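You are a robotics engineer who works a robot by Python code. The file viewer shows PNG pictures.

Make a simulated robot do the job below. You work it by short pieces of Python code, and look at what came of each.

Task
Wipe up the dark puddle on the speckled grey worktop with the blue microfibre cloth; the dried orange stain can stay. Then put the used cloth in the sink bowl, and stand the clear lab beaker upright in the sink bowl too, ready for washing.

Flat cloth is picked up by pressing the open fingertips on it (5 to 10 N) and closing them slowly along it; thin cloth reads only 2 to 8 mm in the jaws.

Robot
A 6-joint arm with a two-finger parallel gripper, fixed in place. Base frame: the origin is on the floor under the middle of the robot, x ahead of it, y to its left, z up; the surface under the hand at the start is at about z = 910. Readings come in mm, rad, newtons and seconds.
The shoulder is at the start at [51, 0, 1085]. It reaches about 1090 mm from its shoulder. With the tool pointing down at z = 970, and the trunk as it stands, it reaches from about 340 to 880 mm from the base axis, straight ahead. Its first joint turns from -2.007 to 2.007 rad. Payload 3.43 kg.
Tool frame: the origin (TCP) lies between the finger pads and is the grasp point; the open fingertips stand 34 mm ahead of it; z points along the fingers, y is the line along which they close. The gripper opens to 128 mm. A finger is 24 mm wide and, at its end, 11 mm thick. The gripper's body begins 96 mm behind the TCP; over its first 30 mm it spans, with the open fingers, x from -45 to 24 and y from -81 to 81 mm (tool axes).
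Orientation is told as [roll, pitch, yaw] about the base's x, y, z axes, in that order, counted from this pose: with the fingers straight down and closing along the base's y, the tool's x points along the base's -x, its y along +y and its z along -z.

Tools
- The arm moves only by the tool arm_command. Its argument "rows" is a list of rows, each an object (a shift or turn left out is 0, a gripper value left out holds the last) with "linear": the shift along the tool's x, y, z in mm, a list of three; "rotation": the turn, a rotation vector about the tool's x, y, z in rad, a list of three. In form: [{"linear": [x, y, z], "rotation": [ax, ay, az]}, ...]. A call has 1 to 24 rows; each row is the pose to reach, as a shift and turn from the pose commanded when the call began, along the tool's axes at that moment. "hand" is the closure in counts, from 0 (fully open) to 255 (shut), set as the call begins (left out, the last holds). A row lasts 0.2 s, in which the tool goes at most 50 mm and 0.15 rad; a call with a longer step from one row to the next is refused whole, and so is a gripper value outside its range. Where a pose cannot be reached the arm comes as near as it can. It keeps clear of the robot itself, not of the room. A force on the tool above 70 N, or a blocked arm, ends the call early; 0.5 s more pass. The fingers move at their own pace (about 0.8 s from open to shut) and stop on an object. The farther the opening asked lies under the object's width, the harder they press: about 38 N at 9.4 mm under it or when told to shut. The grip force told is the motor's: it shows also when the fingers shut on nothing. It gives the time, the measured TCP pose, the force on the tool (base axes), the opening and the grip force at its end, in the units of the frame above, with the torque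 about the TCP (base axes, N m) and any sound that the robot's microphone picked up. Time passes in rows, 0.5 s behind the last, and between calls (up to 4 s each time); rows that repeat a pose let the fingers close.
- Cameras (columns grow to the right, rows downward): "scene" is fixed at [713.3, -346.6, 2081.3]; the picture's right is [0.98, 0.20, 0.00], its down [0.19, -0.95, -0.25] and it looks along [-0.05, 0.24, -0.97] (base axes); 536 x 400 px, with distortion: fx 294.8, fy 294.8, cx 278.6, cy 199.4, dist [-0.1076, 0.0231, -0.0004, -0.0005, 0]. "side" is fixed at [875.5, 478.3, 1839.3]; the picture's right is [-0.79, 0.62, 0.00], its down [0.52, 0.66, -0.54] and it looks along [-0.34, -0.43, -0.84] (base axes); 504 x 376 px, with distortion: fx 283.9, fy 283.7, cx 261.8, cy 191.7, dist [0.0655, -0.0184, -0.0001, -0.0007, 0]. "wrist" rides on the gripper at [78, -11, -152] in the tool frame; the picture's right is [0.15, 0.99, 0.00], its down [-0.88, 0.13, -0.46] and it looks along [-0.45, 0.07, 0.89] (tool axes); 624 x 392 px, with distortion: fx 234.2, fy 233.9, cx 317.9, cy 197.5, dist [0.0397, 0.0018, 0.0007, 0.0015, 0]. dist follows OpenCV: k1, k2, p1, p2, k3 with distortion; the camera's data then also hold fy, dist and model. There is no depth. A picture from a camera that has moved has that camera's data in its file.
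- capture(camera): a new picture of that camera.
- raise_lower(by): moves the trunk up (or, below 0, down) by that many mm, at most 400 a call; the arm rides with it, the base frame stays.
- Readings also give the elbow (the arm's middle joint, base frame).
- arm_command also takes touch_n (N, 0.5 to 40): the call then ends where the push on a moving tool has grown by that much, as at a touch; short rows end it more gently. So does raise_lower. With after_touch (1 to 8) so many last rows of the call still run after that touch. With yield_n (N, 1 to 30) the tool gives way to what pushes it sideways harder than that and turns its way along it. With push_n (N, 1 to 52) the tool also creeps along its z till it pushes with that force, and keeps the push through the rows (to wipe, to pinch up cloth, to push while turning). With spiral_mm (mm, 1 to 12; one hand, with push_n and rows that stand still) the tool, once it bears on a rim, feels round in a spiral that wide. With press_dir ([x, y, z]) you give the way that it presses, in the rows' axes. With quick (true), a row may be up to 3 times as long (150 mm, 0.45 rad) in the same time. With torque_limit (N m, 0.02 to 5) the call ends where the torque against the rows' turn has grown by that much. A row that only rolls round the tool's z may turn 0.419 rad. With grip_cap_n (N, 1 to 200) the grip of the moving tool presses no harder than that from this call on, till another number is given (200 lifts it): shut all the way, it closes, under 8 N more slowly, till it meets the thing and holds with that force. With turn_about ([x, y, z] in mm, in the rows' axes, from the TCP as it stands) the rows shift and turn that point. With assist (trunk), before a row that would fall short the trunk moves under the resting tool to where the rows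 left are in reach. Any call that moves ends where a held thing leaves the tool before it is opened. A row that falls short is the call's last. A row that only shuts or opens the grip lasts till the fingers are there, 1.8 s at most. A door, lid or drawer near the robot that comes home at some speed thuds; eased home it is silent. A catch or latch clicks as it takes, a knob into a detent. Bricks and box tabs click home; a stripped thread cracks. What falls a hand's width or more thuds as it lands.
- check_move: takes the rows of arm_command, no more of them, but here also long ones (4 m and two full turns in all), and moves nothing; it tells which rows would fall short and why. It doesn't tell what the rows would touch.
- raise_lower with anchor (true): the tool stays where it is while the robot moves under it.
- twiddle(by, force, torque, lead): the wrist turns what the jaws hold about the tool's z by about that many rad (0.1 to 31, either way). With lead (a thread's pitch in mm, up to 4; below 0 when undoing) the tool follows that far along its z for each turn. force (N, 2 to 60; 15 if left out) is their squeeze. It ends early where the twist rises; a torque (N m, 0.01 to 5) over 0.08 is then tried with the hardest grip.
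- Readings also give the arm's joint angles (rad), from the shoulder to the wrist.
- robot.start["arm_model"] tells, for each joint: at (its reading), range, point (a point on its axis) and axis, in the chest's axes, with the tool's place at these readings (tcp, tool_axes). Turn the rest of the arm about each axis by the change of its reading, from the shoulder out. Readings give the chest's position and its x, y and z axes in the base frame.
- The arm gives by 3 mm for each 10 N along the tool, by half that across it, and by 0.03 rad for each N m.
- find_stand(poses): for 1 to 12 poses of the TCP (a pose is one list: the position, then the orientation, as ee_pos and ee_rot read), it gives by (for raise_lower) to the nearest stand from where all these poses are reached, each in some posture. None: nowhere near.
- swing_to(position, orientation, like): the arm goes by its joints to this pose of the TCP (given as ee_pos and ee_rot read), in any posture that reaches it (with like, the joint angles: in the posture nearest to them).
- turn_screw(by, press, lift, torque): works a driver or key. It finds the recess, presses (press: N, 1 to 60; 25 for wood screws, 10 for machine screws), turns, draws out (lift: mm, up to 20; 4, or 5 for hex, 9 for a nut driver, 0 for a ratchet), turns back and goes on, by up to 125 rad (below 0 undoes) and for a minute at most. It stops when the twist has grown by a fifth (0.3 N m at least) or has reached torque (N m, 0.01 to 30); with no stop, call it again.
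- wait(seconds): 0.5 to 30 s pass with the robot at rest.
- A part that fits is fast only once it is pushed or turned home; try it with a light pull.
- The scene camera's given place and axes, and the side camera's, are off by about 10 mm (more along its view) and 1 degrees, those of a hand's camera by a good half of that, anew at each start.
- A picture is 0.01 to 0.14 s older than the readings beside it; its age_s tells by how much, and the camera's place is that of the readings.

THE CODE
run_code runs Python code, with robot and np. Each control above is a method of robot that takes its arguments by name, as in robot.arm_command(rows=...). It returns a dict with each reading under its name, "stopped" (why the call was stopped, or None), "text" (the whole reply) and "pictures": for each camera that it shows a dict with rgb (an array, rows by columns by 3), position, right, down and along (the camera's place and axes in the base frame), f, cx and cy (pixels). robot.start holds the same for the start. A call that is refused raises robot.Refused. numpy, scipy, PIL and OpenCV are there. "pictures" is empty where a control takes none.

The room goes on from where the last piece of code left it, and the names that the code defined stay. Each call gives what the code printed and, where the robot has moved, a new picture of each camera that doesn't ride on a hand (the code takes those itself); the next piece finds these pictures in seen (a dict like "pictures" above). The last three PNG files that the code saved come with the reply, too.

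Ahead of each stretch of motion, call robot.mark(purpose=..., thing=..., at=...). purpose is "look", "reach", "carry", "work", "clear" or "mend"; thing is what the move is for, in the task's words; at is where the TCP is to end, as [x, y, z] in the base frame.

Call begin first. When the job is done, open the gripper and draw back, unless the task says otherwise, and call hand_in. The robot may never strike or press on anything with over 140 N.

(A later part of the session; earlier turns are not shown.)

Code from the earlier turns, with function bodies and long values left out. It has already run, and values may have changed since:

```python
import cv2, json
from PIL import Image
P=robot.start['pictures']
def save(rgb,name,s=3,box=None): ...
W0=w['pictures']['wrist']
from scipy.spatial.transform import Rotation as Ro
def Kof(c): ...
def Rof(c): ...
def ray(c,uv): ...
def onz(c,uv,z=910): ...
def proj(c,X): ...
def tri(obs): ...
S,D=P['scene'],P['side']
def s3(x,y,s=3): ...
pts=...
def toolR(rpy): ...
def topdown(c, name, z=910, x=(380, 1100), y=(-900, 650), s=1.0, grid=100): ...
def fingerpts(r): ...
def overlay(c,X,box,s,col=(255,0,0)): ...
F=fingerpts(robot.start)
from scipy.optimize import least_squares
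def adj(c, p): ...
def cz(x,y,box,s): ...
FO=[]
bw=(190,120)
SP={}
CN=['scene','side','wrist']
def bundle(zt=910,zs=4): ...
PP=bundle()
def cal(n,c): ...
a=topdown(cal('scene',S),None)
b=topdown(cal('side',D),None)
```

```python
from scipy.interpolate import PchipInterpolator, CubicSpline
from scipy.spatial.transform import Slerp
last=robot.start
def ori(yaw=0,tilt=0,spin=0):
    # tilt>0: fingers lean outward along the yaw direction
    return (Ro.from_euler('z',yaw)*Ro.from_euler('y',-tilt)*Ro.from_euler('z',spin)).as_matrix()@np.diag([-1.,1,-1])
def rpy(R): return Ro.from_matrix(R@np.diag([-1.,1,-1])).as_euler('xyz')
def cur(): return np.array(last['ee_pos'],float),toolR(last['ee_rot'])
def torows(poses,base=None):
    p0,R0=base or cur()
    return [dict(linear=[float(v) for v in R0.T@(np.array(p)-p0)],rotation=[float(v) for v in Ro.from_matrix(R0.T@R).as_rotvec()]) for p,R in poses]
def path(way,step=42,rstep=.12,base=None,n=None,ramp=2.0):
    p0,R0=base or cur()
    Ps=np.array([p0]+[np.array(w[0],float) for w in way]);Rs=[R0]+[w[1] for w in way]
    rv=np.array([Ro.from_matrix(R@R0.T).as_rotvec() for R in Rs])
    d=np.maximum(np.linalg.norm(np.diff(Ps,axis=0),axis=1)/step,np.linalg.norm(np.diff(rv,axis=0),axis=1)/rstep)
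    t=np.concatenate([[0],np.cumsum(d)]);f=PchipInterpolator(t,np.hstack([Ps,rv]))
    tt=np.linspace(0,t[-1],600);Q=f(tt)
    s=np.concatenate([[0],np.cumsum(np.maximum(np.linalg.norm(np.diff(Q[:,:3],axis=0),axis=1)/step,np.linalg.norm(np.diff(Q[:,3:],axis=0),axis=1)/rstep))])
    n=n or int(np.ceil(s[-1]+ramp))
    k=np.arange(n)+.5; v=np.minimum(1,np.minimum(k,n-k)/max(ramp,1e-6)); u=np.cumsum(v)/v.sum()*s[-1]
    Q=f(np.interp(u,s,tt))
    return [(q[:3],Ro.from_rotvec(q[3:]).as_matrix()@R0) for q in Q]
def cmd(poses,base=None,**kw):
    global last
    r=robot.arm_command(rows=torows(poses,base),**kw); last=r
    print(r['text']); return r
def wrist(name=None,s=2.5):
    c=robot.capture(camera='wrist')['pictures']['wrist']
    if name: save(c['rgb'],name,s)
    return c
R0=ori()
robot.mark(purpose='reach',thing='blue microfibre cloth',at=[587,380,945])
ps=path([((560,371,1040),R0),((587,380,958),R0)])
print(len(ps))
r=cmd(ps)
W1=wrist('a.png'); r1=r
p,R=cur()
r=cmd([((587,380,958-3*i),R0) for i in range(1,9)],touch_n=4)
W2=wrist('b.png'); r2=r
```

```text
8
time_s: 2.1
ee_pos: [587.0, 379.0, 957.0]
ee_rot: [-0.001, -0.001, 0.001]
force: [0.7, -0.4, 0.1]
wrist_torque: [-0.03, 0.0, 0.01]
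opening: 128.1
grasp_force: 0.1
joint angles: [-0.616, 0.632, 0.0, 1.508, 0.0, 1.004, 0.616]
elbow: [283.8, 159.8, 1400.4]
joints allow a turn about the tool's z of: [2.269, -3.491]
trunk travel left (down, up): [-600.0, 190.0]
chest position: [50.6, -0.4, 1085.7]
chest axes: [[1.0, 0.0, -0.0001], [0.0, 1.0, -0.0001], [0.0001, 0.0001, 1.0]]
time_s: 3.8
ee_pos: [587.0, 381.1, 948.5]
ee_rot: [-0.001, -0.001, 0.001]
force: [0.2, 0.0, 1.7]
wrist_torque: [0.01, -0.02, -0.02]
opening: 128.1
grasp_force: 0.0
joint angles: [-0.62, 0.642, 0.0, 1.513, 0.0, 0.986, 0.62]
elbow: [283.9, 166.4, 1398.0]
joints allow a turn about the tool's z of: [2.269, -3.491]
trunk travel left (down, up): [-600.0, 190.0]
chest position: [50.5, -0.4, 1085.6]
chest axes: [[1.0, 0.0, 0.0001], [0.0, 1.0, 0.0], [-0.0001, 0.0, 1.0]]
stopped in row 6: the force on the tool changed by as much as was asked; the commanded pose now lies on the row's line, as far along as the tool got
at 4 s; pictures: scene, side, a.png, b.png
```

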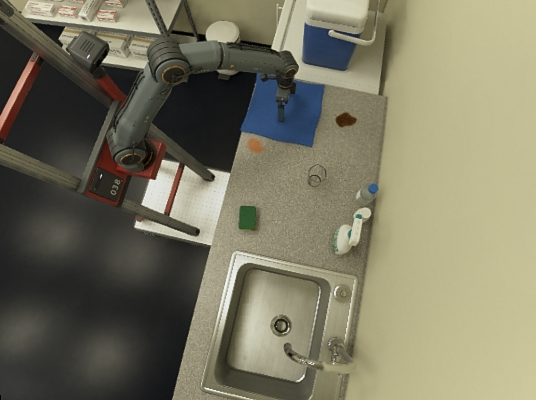

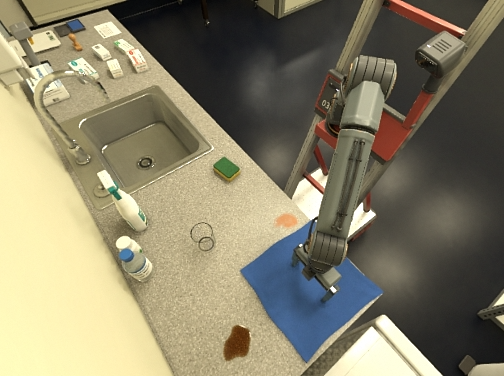

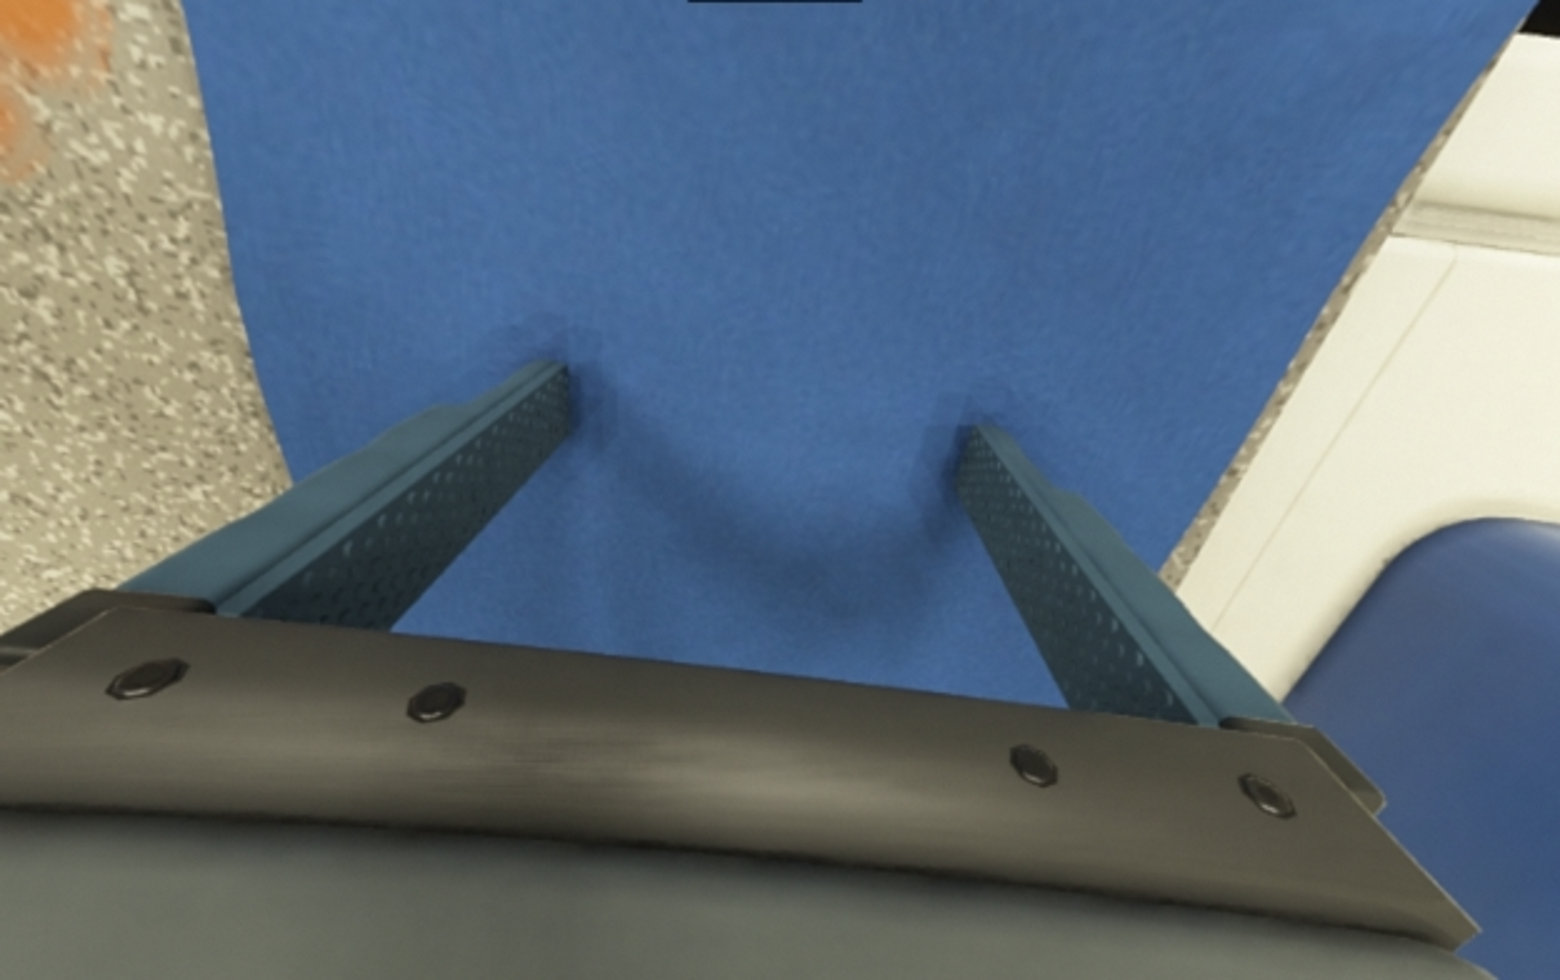

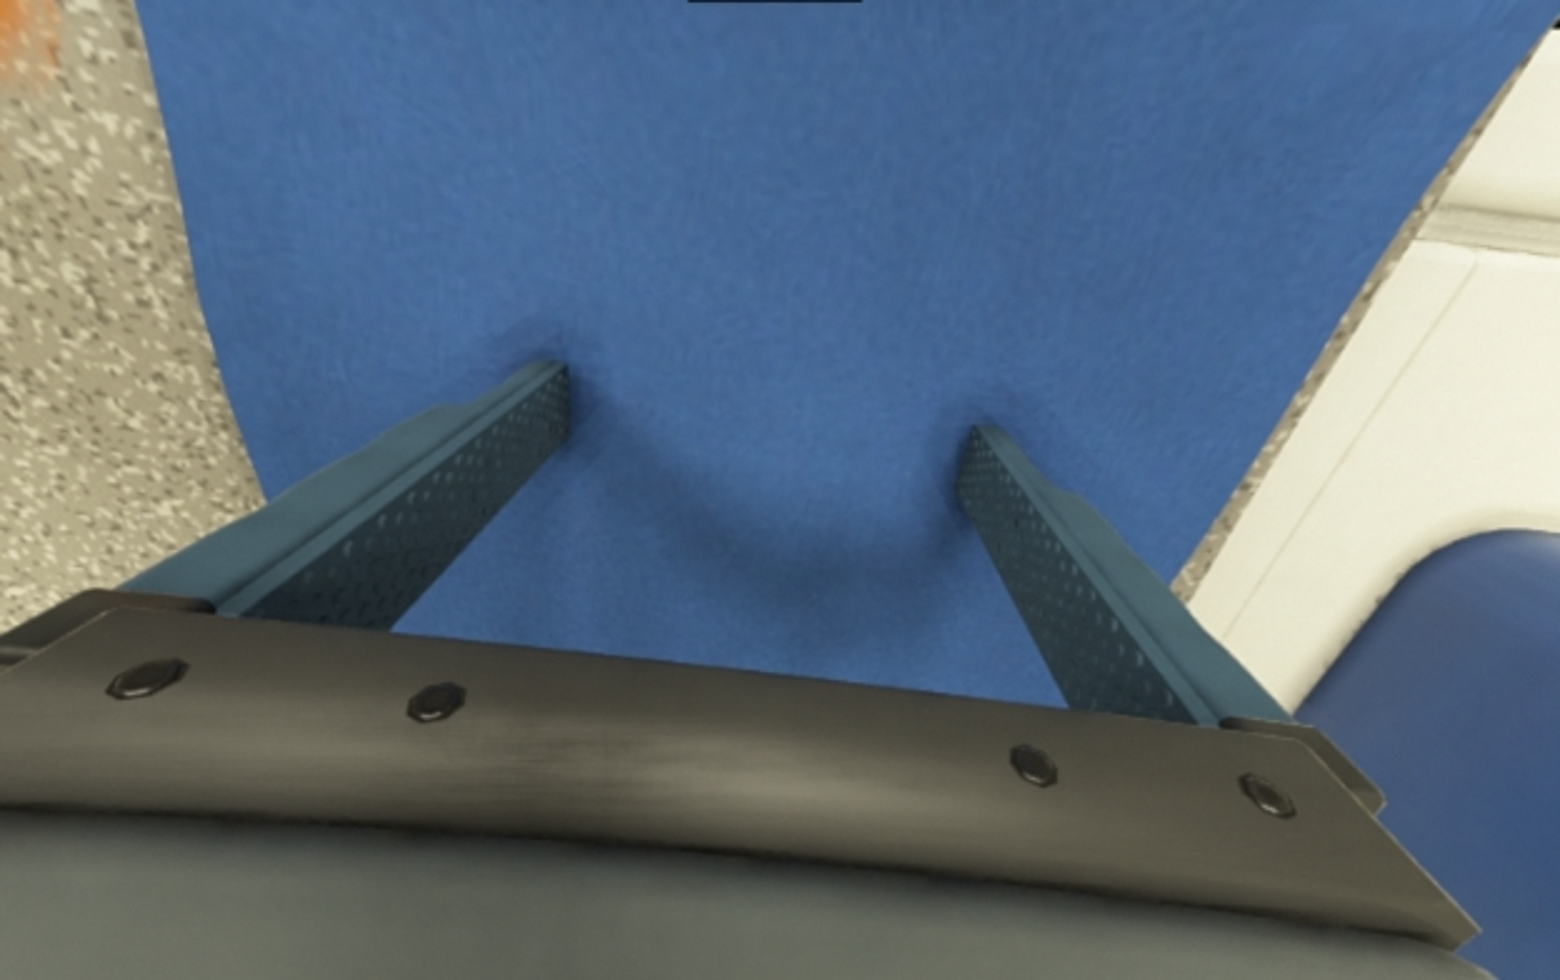

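```python
seen2=dict(seen)
robot.mark(purpose='reach',thing='blue microfibre cloth',at=[587,381,947])
Z=dict(linear=[0,0,0],rotation=[0,0,0])
r=robot.arm_command(rows=[Z]*2,push_n=7); last=r; print(r['text'])
if 4.5<r['force'][2]<11:
    r=robot.arm_command(rows=[Z]*7,push_n=7,hand=255,grip_cap_n=38); last=r; print(r['text'])
W3=wrist('a.png')
```

```text
time_s: 4.5
ee_pos: [587.1, 380.9, 948.0]
ee_rot: [-0.001, -0.001, 0.001]
force: [-1.1, -1.2, 5.5]
mean force: [-0.53, 0.44, 3.76]
wrist_torque: [-0.05, 0.04, -0.02]
opening: 128.1
grasp_force: 0.0
joint angles: [-0.618, 0.642, 0.0, 1.513, 0.0, 0.984, 0.62]
elbow: [283.9, 166.4, 1398.0]
joints allow a turn about the tool's z of: [2.269, -3.491]
trunk travel left (down, up): [-600.0, 190.0]
chest position: [50.4, -0.5, 1085.7]
chest axes: [[1.0, 0.0, 0.0001], [0.0, 1.0, 0.0], [-0.0001, 0.0, 1.0]]
time_s: 9.7
ee_pos: [586.8, 381.1, 948.5]
ee_rot: [0.0, -0.004, 0.001]
force: [-0.3, 0.1, 7.6]
mean force: [-0.56, -0.9, 7.32]
wrist_torque: [-0.06, 0.04, -0.01]
opening: 8.8
grasp_force: 38.2
joint angles: [-0.618, 0.641, 0.0, 1.515, -0.002, 0.983, 0.62]
elbow: [283.5, 163.9, 1394.9]
joints allow a turn about the tool's z of: [2.269, -3.491]
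trunk travel left (down, up): [-600.0, 190.0]
chest position: [50.4, -0.5, 1085.7]
chest axes: [[1.0, 0.0, 0.0002], [0.0, 1.0, 0.0], [-0.0002, 0.0, 1.0]]
at 10 s; pictures: scene, side, a.png
```

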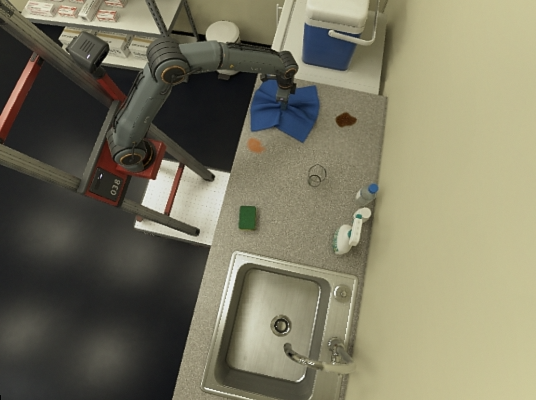

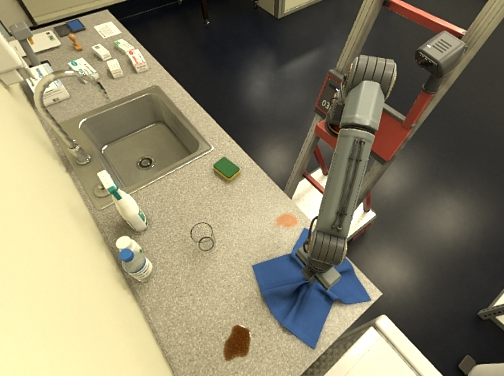

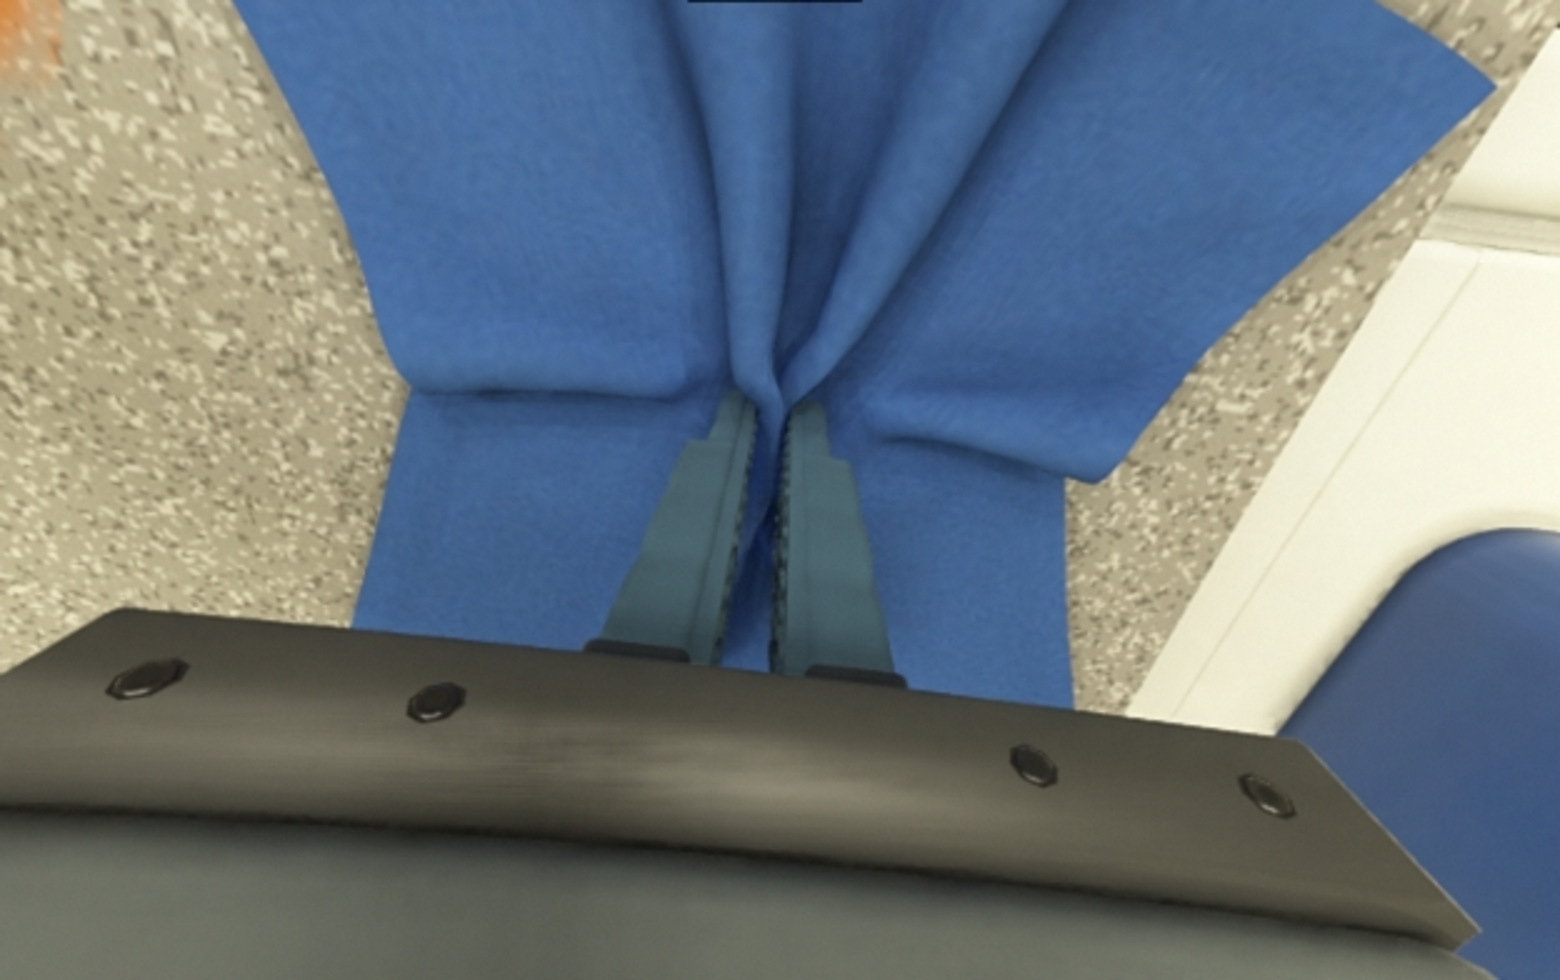

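```python
Sc,Dc=cal('scene',S),cal('side',D)
for z in (900,1000,1100,1200): print(z,'handle',onz(Sc,s3(1105,135),z),onz(Sc,s3(990,100),z),'boxbottom',onz(Sc,s3(1035,210),z))
# puddle outline
def pudmask(c,box=(800,950,300,460)):
    im=topdown(c,None,z=910,x=box[:2],y=box[2:],s=1,grid=0).astype(float)
    m=(im[...,2]<0.55*np.median(im[...,2]))
    i,j=np.nonzero(m); return np.stack([box[1]-i,box[3]-j],1)
yaw=0.43; er=np.array([np.cos(yaw),np.sin(yaw),0]); et=np.array([-np.sin(yaw),np.cos(yaw),0]); ez=np.array([0,0,1.])
for c in (Sc,Dc):
    m=pudmask(c); print(len(m),m.mean(0),m.min(0),m.max(0))
    q=m-np.array([870,379]); rr=q@er[:2]; tt=q@et[:2]; print('r',rr.min(),rr.max(),'t',tt.min(),tt.max())
    for t in (-40,-20,0,20,40):
        k=abs(tt-t)<=10; print(t,rr[k].min() if k.any() else None,rr[k].max() if k.any() else None)
Rw=ori(yaw,np.radians(35)); PC=np.array([870,379,0.])
def tcp_for(C,R): return np.array(C,float)-R@np.array([12,0,34.])
def wp(r,t,z=914): return tcp_for(PC+r*er+t*et+z*ez,Rw)
print(robot.check_move(rows=torows([(wp(0,0,1100),Rw),(wp(-55,-40),Rw),(wp(62,-40),Rw),(wp(66,0),Rw),(wp(62,40),Rw)]))['text'])
```

```text
900 handle [927.4 836.8 900. ] [726.5 865.3 900. ] boxbottom [831.4 655.5 900. ]
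1000 handle [ 909.5  737.2 1000. ] [ 725.5  763.3 1000. ] boxbottom [ 821.5  571.2 1000. ]
1100 handle [ 891.5  637.6 1100. ] [ 724.5  661.2 1100. ] boxbottom [ 811.7  486.8 1100. ]
1200 handle [ 873.5  538.  1200. ] [ 723.4  559.2 1200. ] boxbottom [ 801.8  402.5 1200. ]
4793 [868.9 377.7] [825 339] [918 417]
r -46.02188258768371 49.049676415974226 t -31.8200772504983 36.549828354975226
-40 -30.309318342291707 20.257392993766434
-20 -43.486183706638876 48.2159348111158
0 -46.02188258768371 49.049676415974226
20 -43.74633020755784 33.22113794741886
40 -13.552986088429492 19.552177635826013
6075 [883.8 393.6] [826 339] [950 460]
r -43.254235260312164 106.48379497075688 t -31.744853105681837 63.20445566293543
-40 -30.309318342291707 22.492195295545415
-20 -39.358225760693664 50.03386631046557
0 -43.254235260312164 92.31018768816371
20 -42.42049365545375 101.48134534160636
40 -15.787788390208473 106.48379497075688
every row is in reach
at 10 s; pictures: scene, side
```

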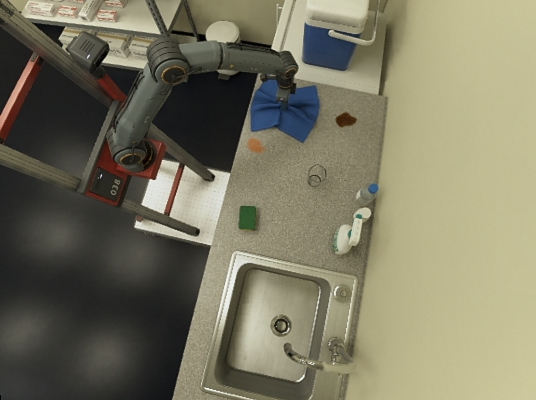

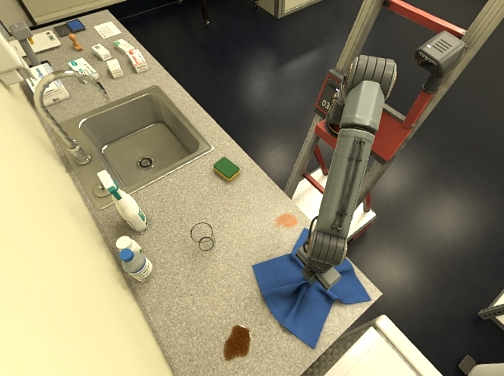

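```python
robot.mark(purpose='carry',thing='blue microfibre cloth',at=[float(v) for v in wp(-10,0,1060)])
ps=path([((600,380,1040),ori(.05,np.radians(3))),((680,376,1120),ori(.22,np.radians(16))),(wp(-50,0,1095),ori(.40,np.radians(32))),(wp(-10,0,1060),Rw)],step=38)
print(len(ps))
r=cmd(ps)
W4=wrist('a.png')
```

```text
13
time_s: 12.8
ee_pos: [852.9, 369.9, 1090.2]
ee_rot: [0.001, -0.605, 0.424]
force: [0.5, 0.4, -1.5]
wrist_torque: [-0.04, 0.0, -0.19]
opening: 8.3
grasp_force: 37.3
joint angles: [-0.435, 0.773, 0.0, 1.037, -0.009, 0.728, 0.016]
elbow: [344.5, 135.7, 1355.4]
joints allow a turn about the tool's z of: [2.967, -2.967]
trunk travel left (down, up): [-600.0, 190.0]
chest position: [50.5, -0.4, 1085.7]
chest axes: [[1.0, 0.0, 0.0], [0.0, 1.0, -0.0001], [0.0, 0.0001, 1.0]]
at 13 s; pictures: scene, side, a.png
```

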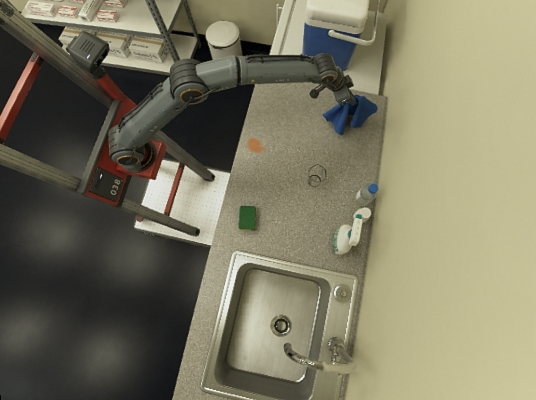

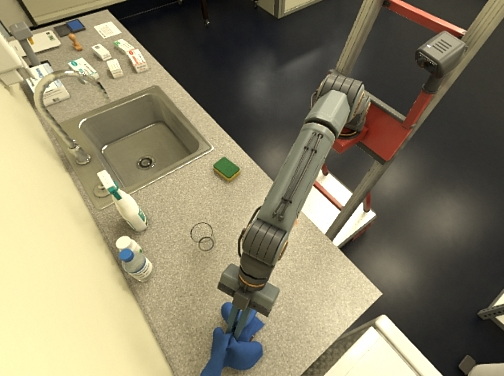

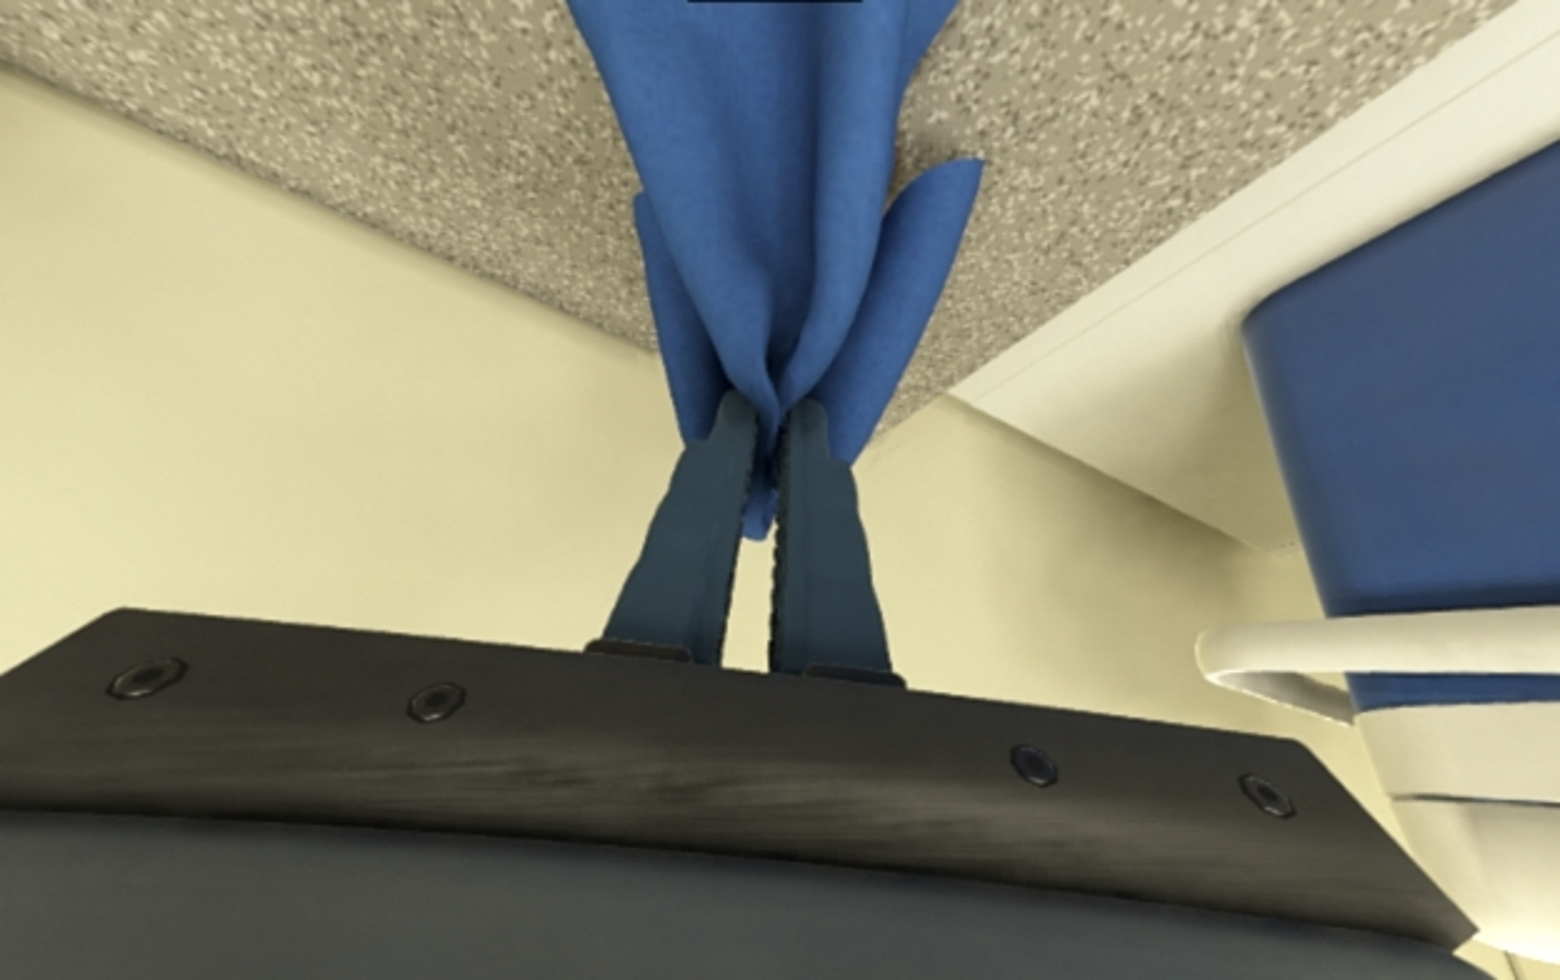

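```python
robot.mark(purpose='work',thing='dark puddle',at=[float(v) for v in wp(-45,-27,914)])
ps=path([(wp(-35,-20,985),Rw),(wp(-45,-27,938),Rw)],step=32)
r=cmd(ps)
r=cmd([(wp(-45,-27,938-4*i),Rw) for i in range(1,9)],touch_n=5)
p,R=cur(); print('contact',p+R@np.array([12,0,34]))
W5=wrist('a.png')
```

```text
time_s: 14.8
ee_pos: [832.3, 330.3, 972.3]
ee_rot: [0.009, -0.614, 0.423]
force: [-0.4, -0.5, 0.3]
wrist_torque: [-0.02, -0.01, -0.16]
opening: 8.3
grasp_force: 36.8
joint angles: [-0.393, 0.77, 0.0, 1.342, 0.061, 0.417, -0.079]
elbow: [349.1, 121.8, 1359.8]
joints allow a turn about the tool's z of: [2.967, -2.967]
trunk travel left (down, up): [-600.0, 190.0]
chest position: [50.5, -0.4, 1085.7]
chest axes: [[1.0, 0.0, 0.0], [0.0, 1.0, -0.0001], [0.0, 0.0001, 1.0]]
time_s: 16.4
ee_pos: [832.1, 330.7, 963.4]
ee_rot: [-0.004, -0.614, 0.432]
force: [0.0, -0.4, 3.2]
wrist_torque: [0.01, -0.01, -0.18]
opening: 8.3
grasp_force: 36.4
joint angles: [-0.396, 0.78, 0.0, 1.346, 0.045, 0.401, -0.07]
elbow: [350.2, 130.0, 1356.6]
joints allow a turn about the tool's z of: [2.967, -2.967]
trunk travel left (down, up): [-600.0, 190.0]
chest position: [50.4, -0.5, 1085.6]
chest axes: [[1.0, 0.0, 0.0002], [0.0, 1.0, 0.0], [-0.0002, 0.0, 1.0]]
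stopped in row 5: the force on the tool changed by as much as was asked; the commanded pose now lies on the row's line, as far along as the tool got
contact [841.  334.7 928.7]
at 17 s; pictures: scene, side, a.png
```

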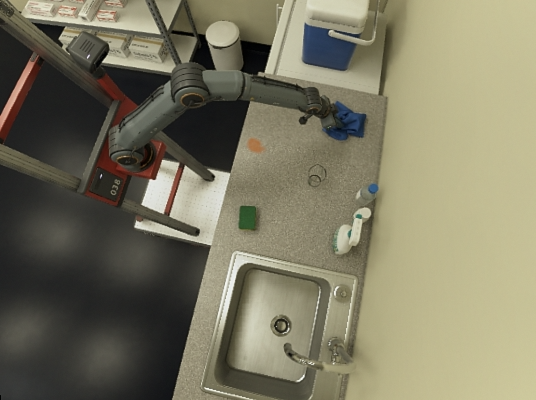

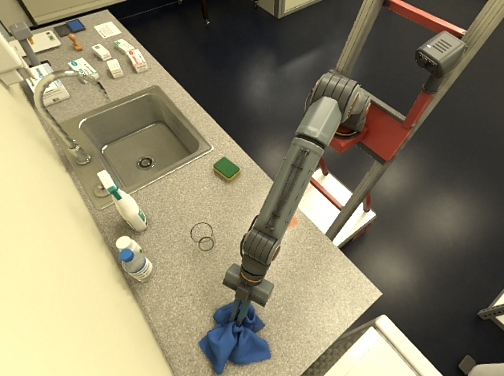

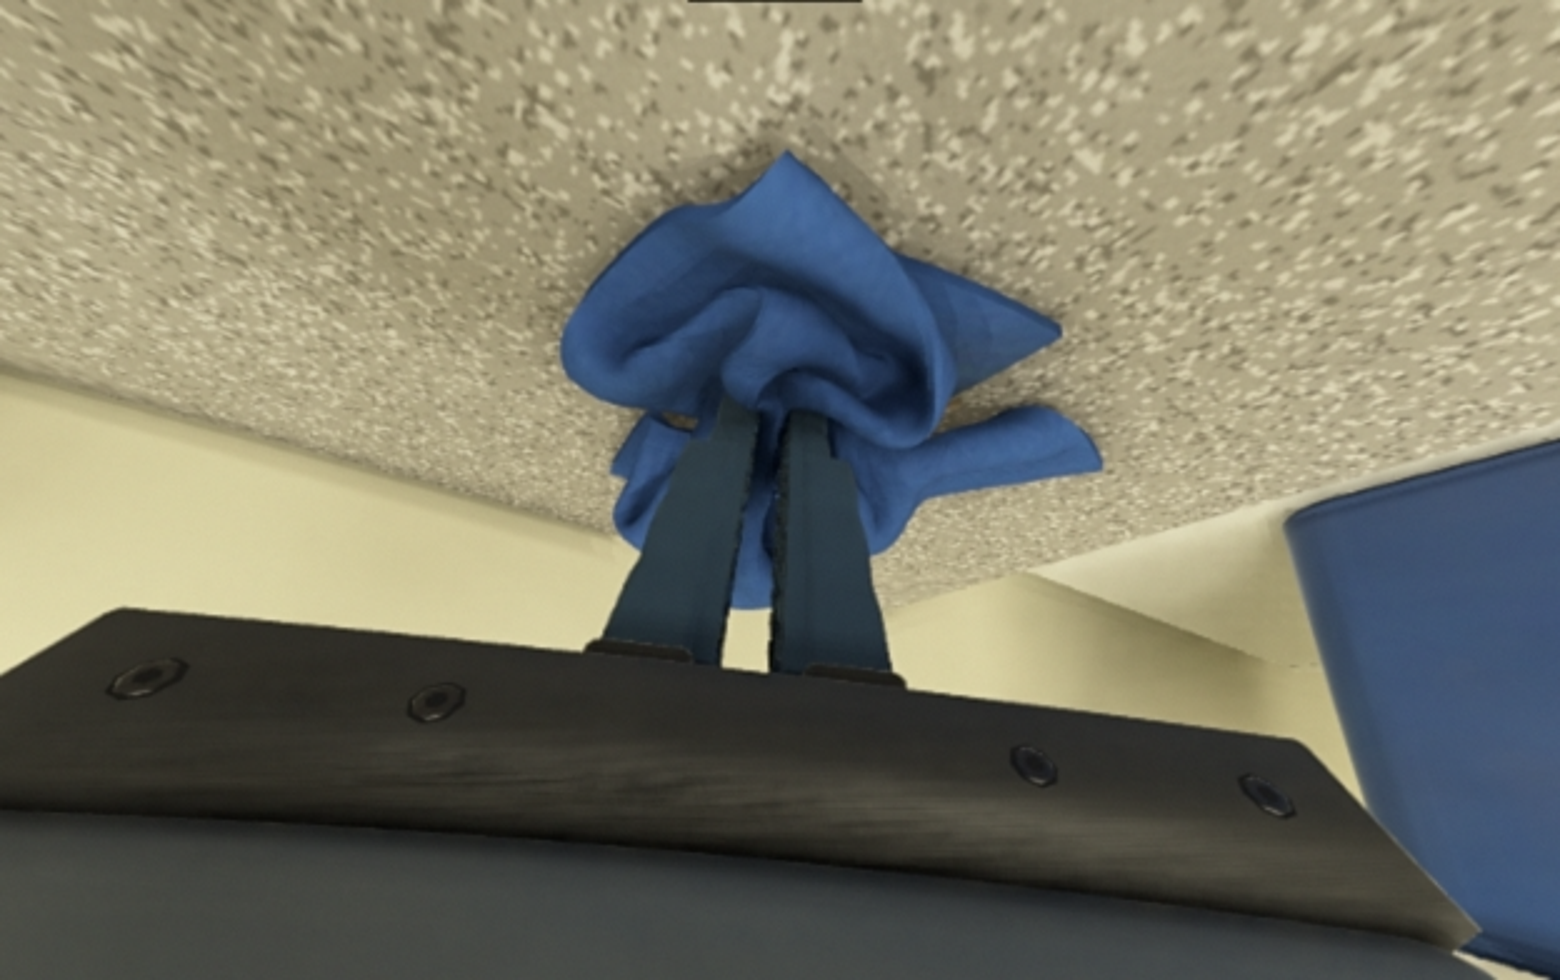

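```python
def wipe(way,step=15,push=8):
    p,R=cur(); z=(p+R@np.array([12,0,34]))[2]
    ps=path([(wp(a,b,z),Rw) for a,b in way],step=step,ramp=1.0)
    print(len(ps))
    assert len(ps)<=24
    return cmd(ps,push_n=push,press_dir=[float(v) for v in R.T@np.array([0,0,-1.])])
robot.mark(purpose='work',thing='dark puddle',at=[float(v) for v in wp(-58,3,925)])
r=wipe([(45,-27),(60,-17),(48,-7),(-45,-7),(-58,3)],step=13)
p,R=cur(); print('contact',p+R@np.array([12,0,34]))
W6=wrist('a.png')
```

```text
20
time_s: 20.9
ee_pos: [807.3, 353.3, 956.5]
ee_rot: [-0.001, -0.618, 0.431]
force: [3.5, -1.3, 8.9]
wrist_torque: [0.04, -0.18, -0.19]
opening: 8.3
grasp_force: 36.6
joint angles: [-0.442, 0.757, 0.0, 1.405, -0.024, 0.363, 0.035]
elbow: [339.2, 135.1, 1363.0]
joints allow a turn about the tool's z of: [2.967, -2.967]
trunk travel left (down, up): [-600.0, 190.0]
chest position: [50.4, -0.6, 1085.7]
chest axes: [[1.0, -0.0004, 0.0001], [0.0004, 1.0, 0.0001], [-0.0001, -0.0001, 1.0]]
contact [816.3 357.4 921.8]
at 21 s; pictures: scene, side, a.png
```

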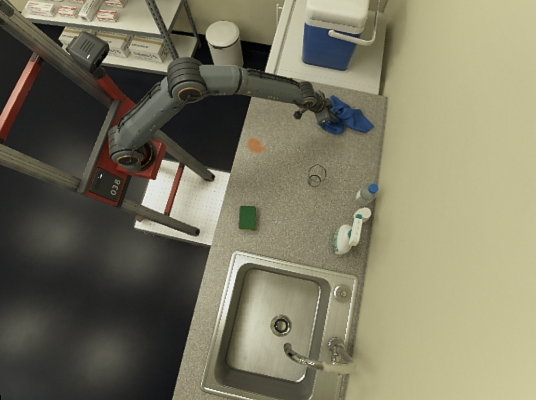

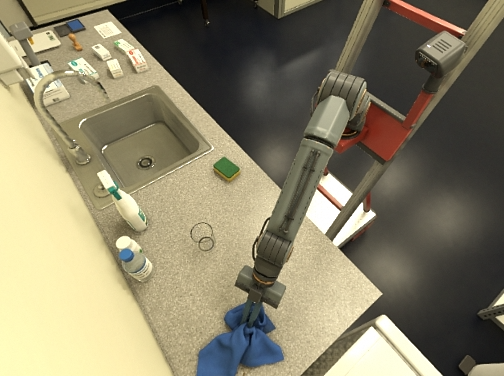

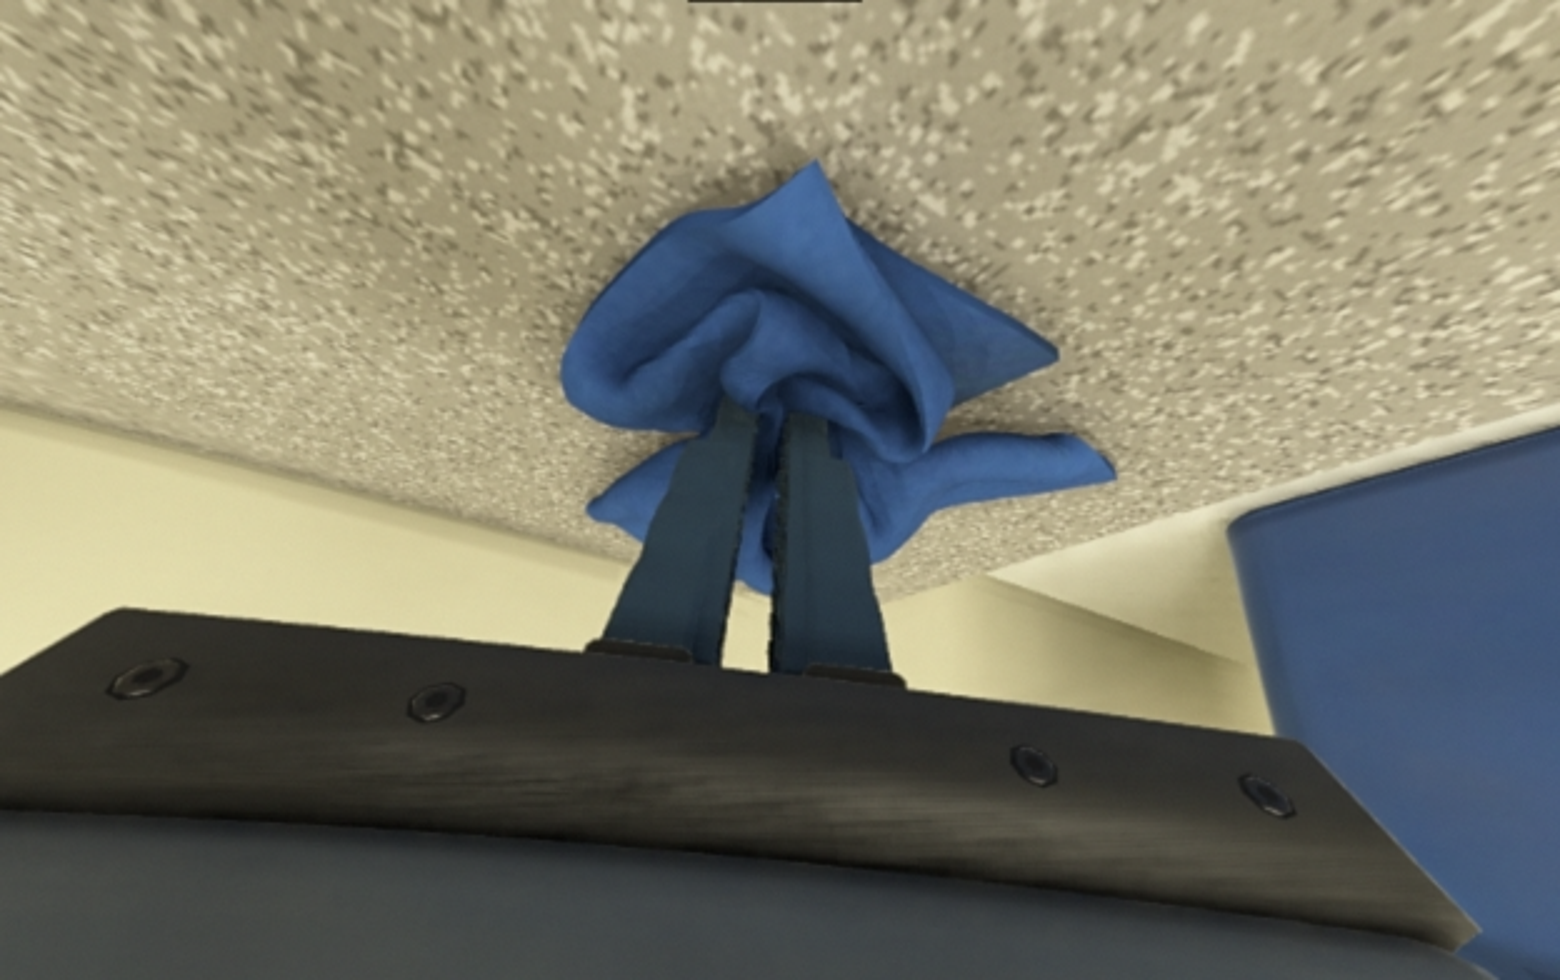

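```python
robot.mark(purpose='work',thing='dark puddle',at=[float(v) for v in wp(-60,30,922)])
r=wipe([(-45,13),(45,13),(58,22),(45,33),(-60,31)],step=13)
p,R=cur(); print('contact',p+R@np.array([12,0,34]))
W7=wrist('a.png')
```

```text
21
time_s: 25.7
ee_pos: [792.4, 381.3, 956.4]
ee_rot: [0.001, -0.607, 0.428]
force: [1.7, 2.4, 6.6]
wrist_torque: [0.13, -0.11, -0.17]
opening: 8.3
grasp_force: 36.4
joint angles: [-0.483, 0.759, 0.0, 1.398, -0.082, 0.38, 0.122]
elbow: [332.3, 147.0, 1361.4]
joints allow a turn about the tool's z of: [2.793, -3.142]
trunk travel left (down, up): [-600.0, 190.0]
chest position: [50.4, -0.4, 1085.7]
chest axes: [[1.0, 0.0001, 0.0001], [-0.0001, 1.0, 0.0], [-0.0001, 0.0, 1.0]]
contact [801.1 385.3 921.6]
at 26 s; pictures: scene, side, a.png
```

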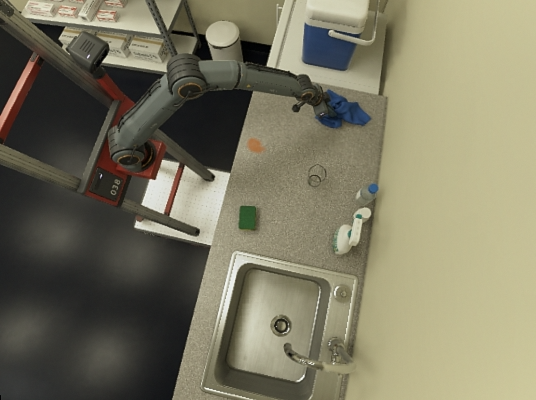

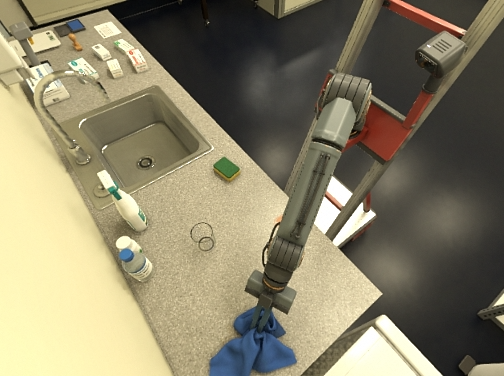

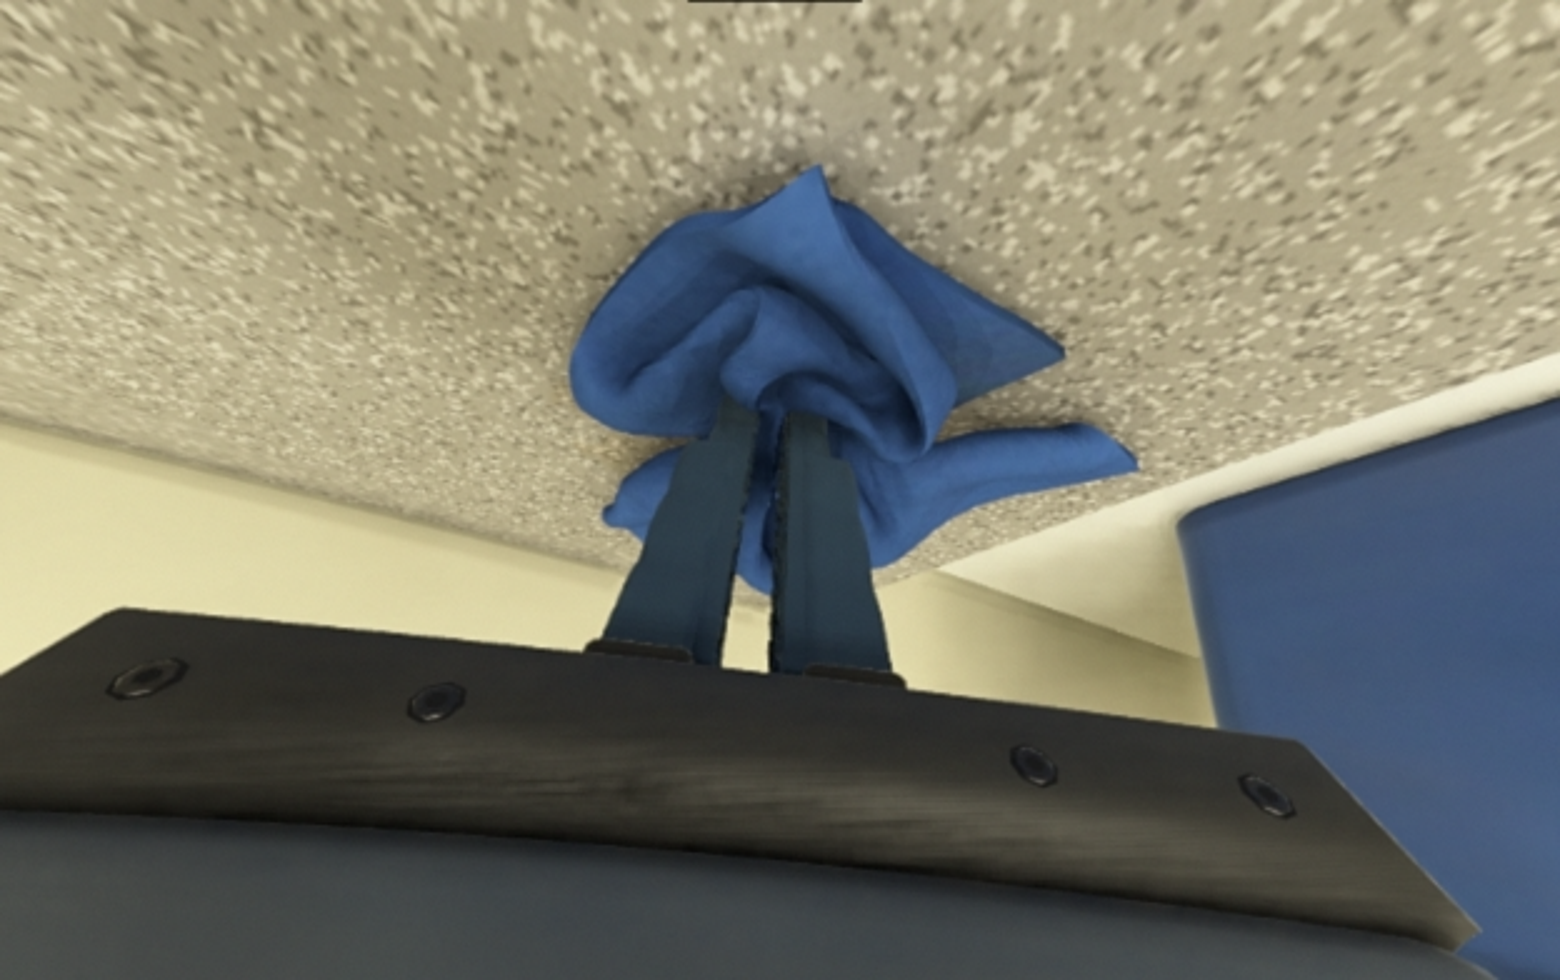

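```python
save(W7['rgb'],'a.png',6,(190,130,470,250))
bx=dict(x=(700,1050),y=(220,540),s=2,grid=50)
def tds(cs,name,**bx):
    Image.fromarray(np.hstack([topdown(c,None,**bx) for c in cs])).save(name)
tds([cal('scene',seen['scene']),cal('side',seen['side']),cal('wrist',W7)],'b.png',**bx)
```

```text
at 26 s; pictures: a.png, b.png
```

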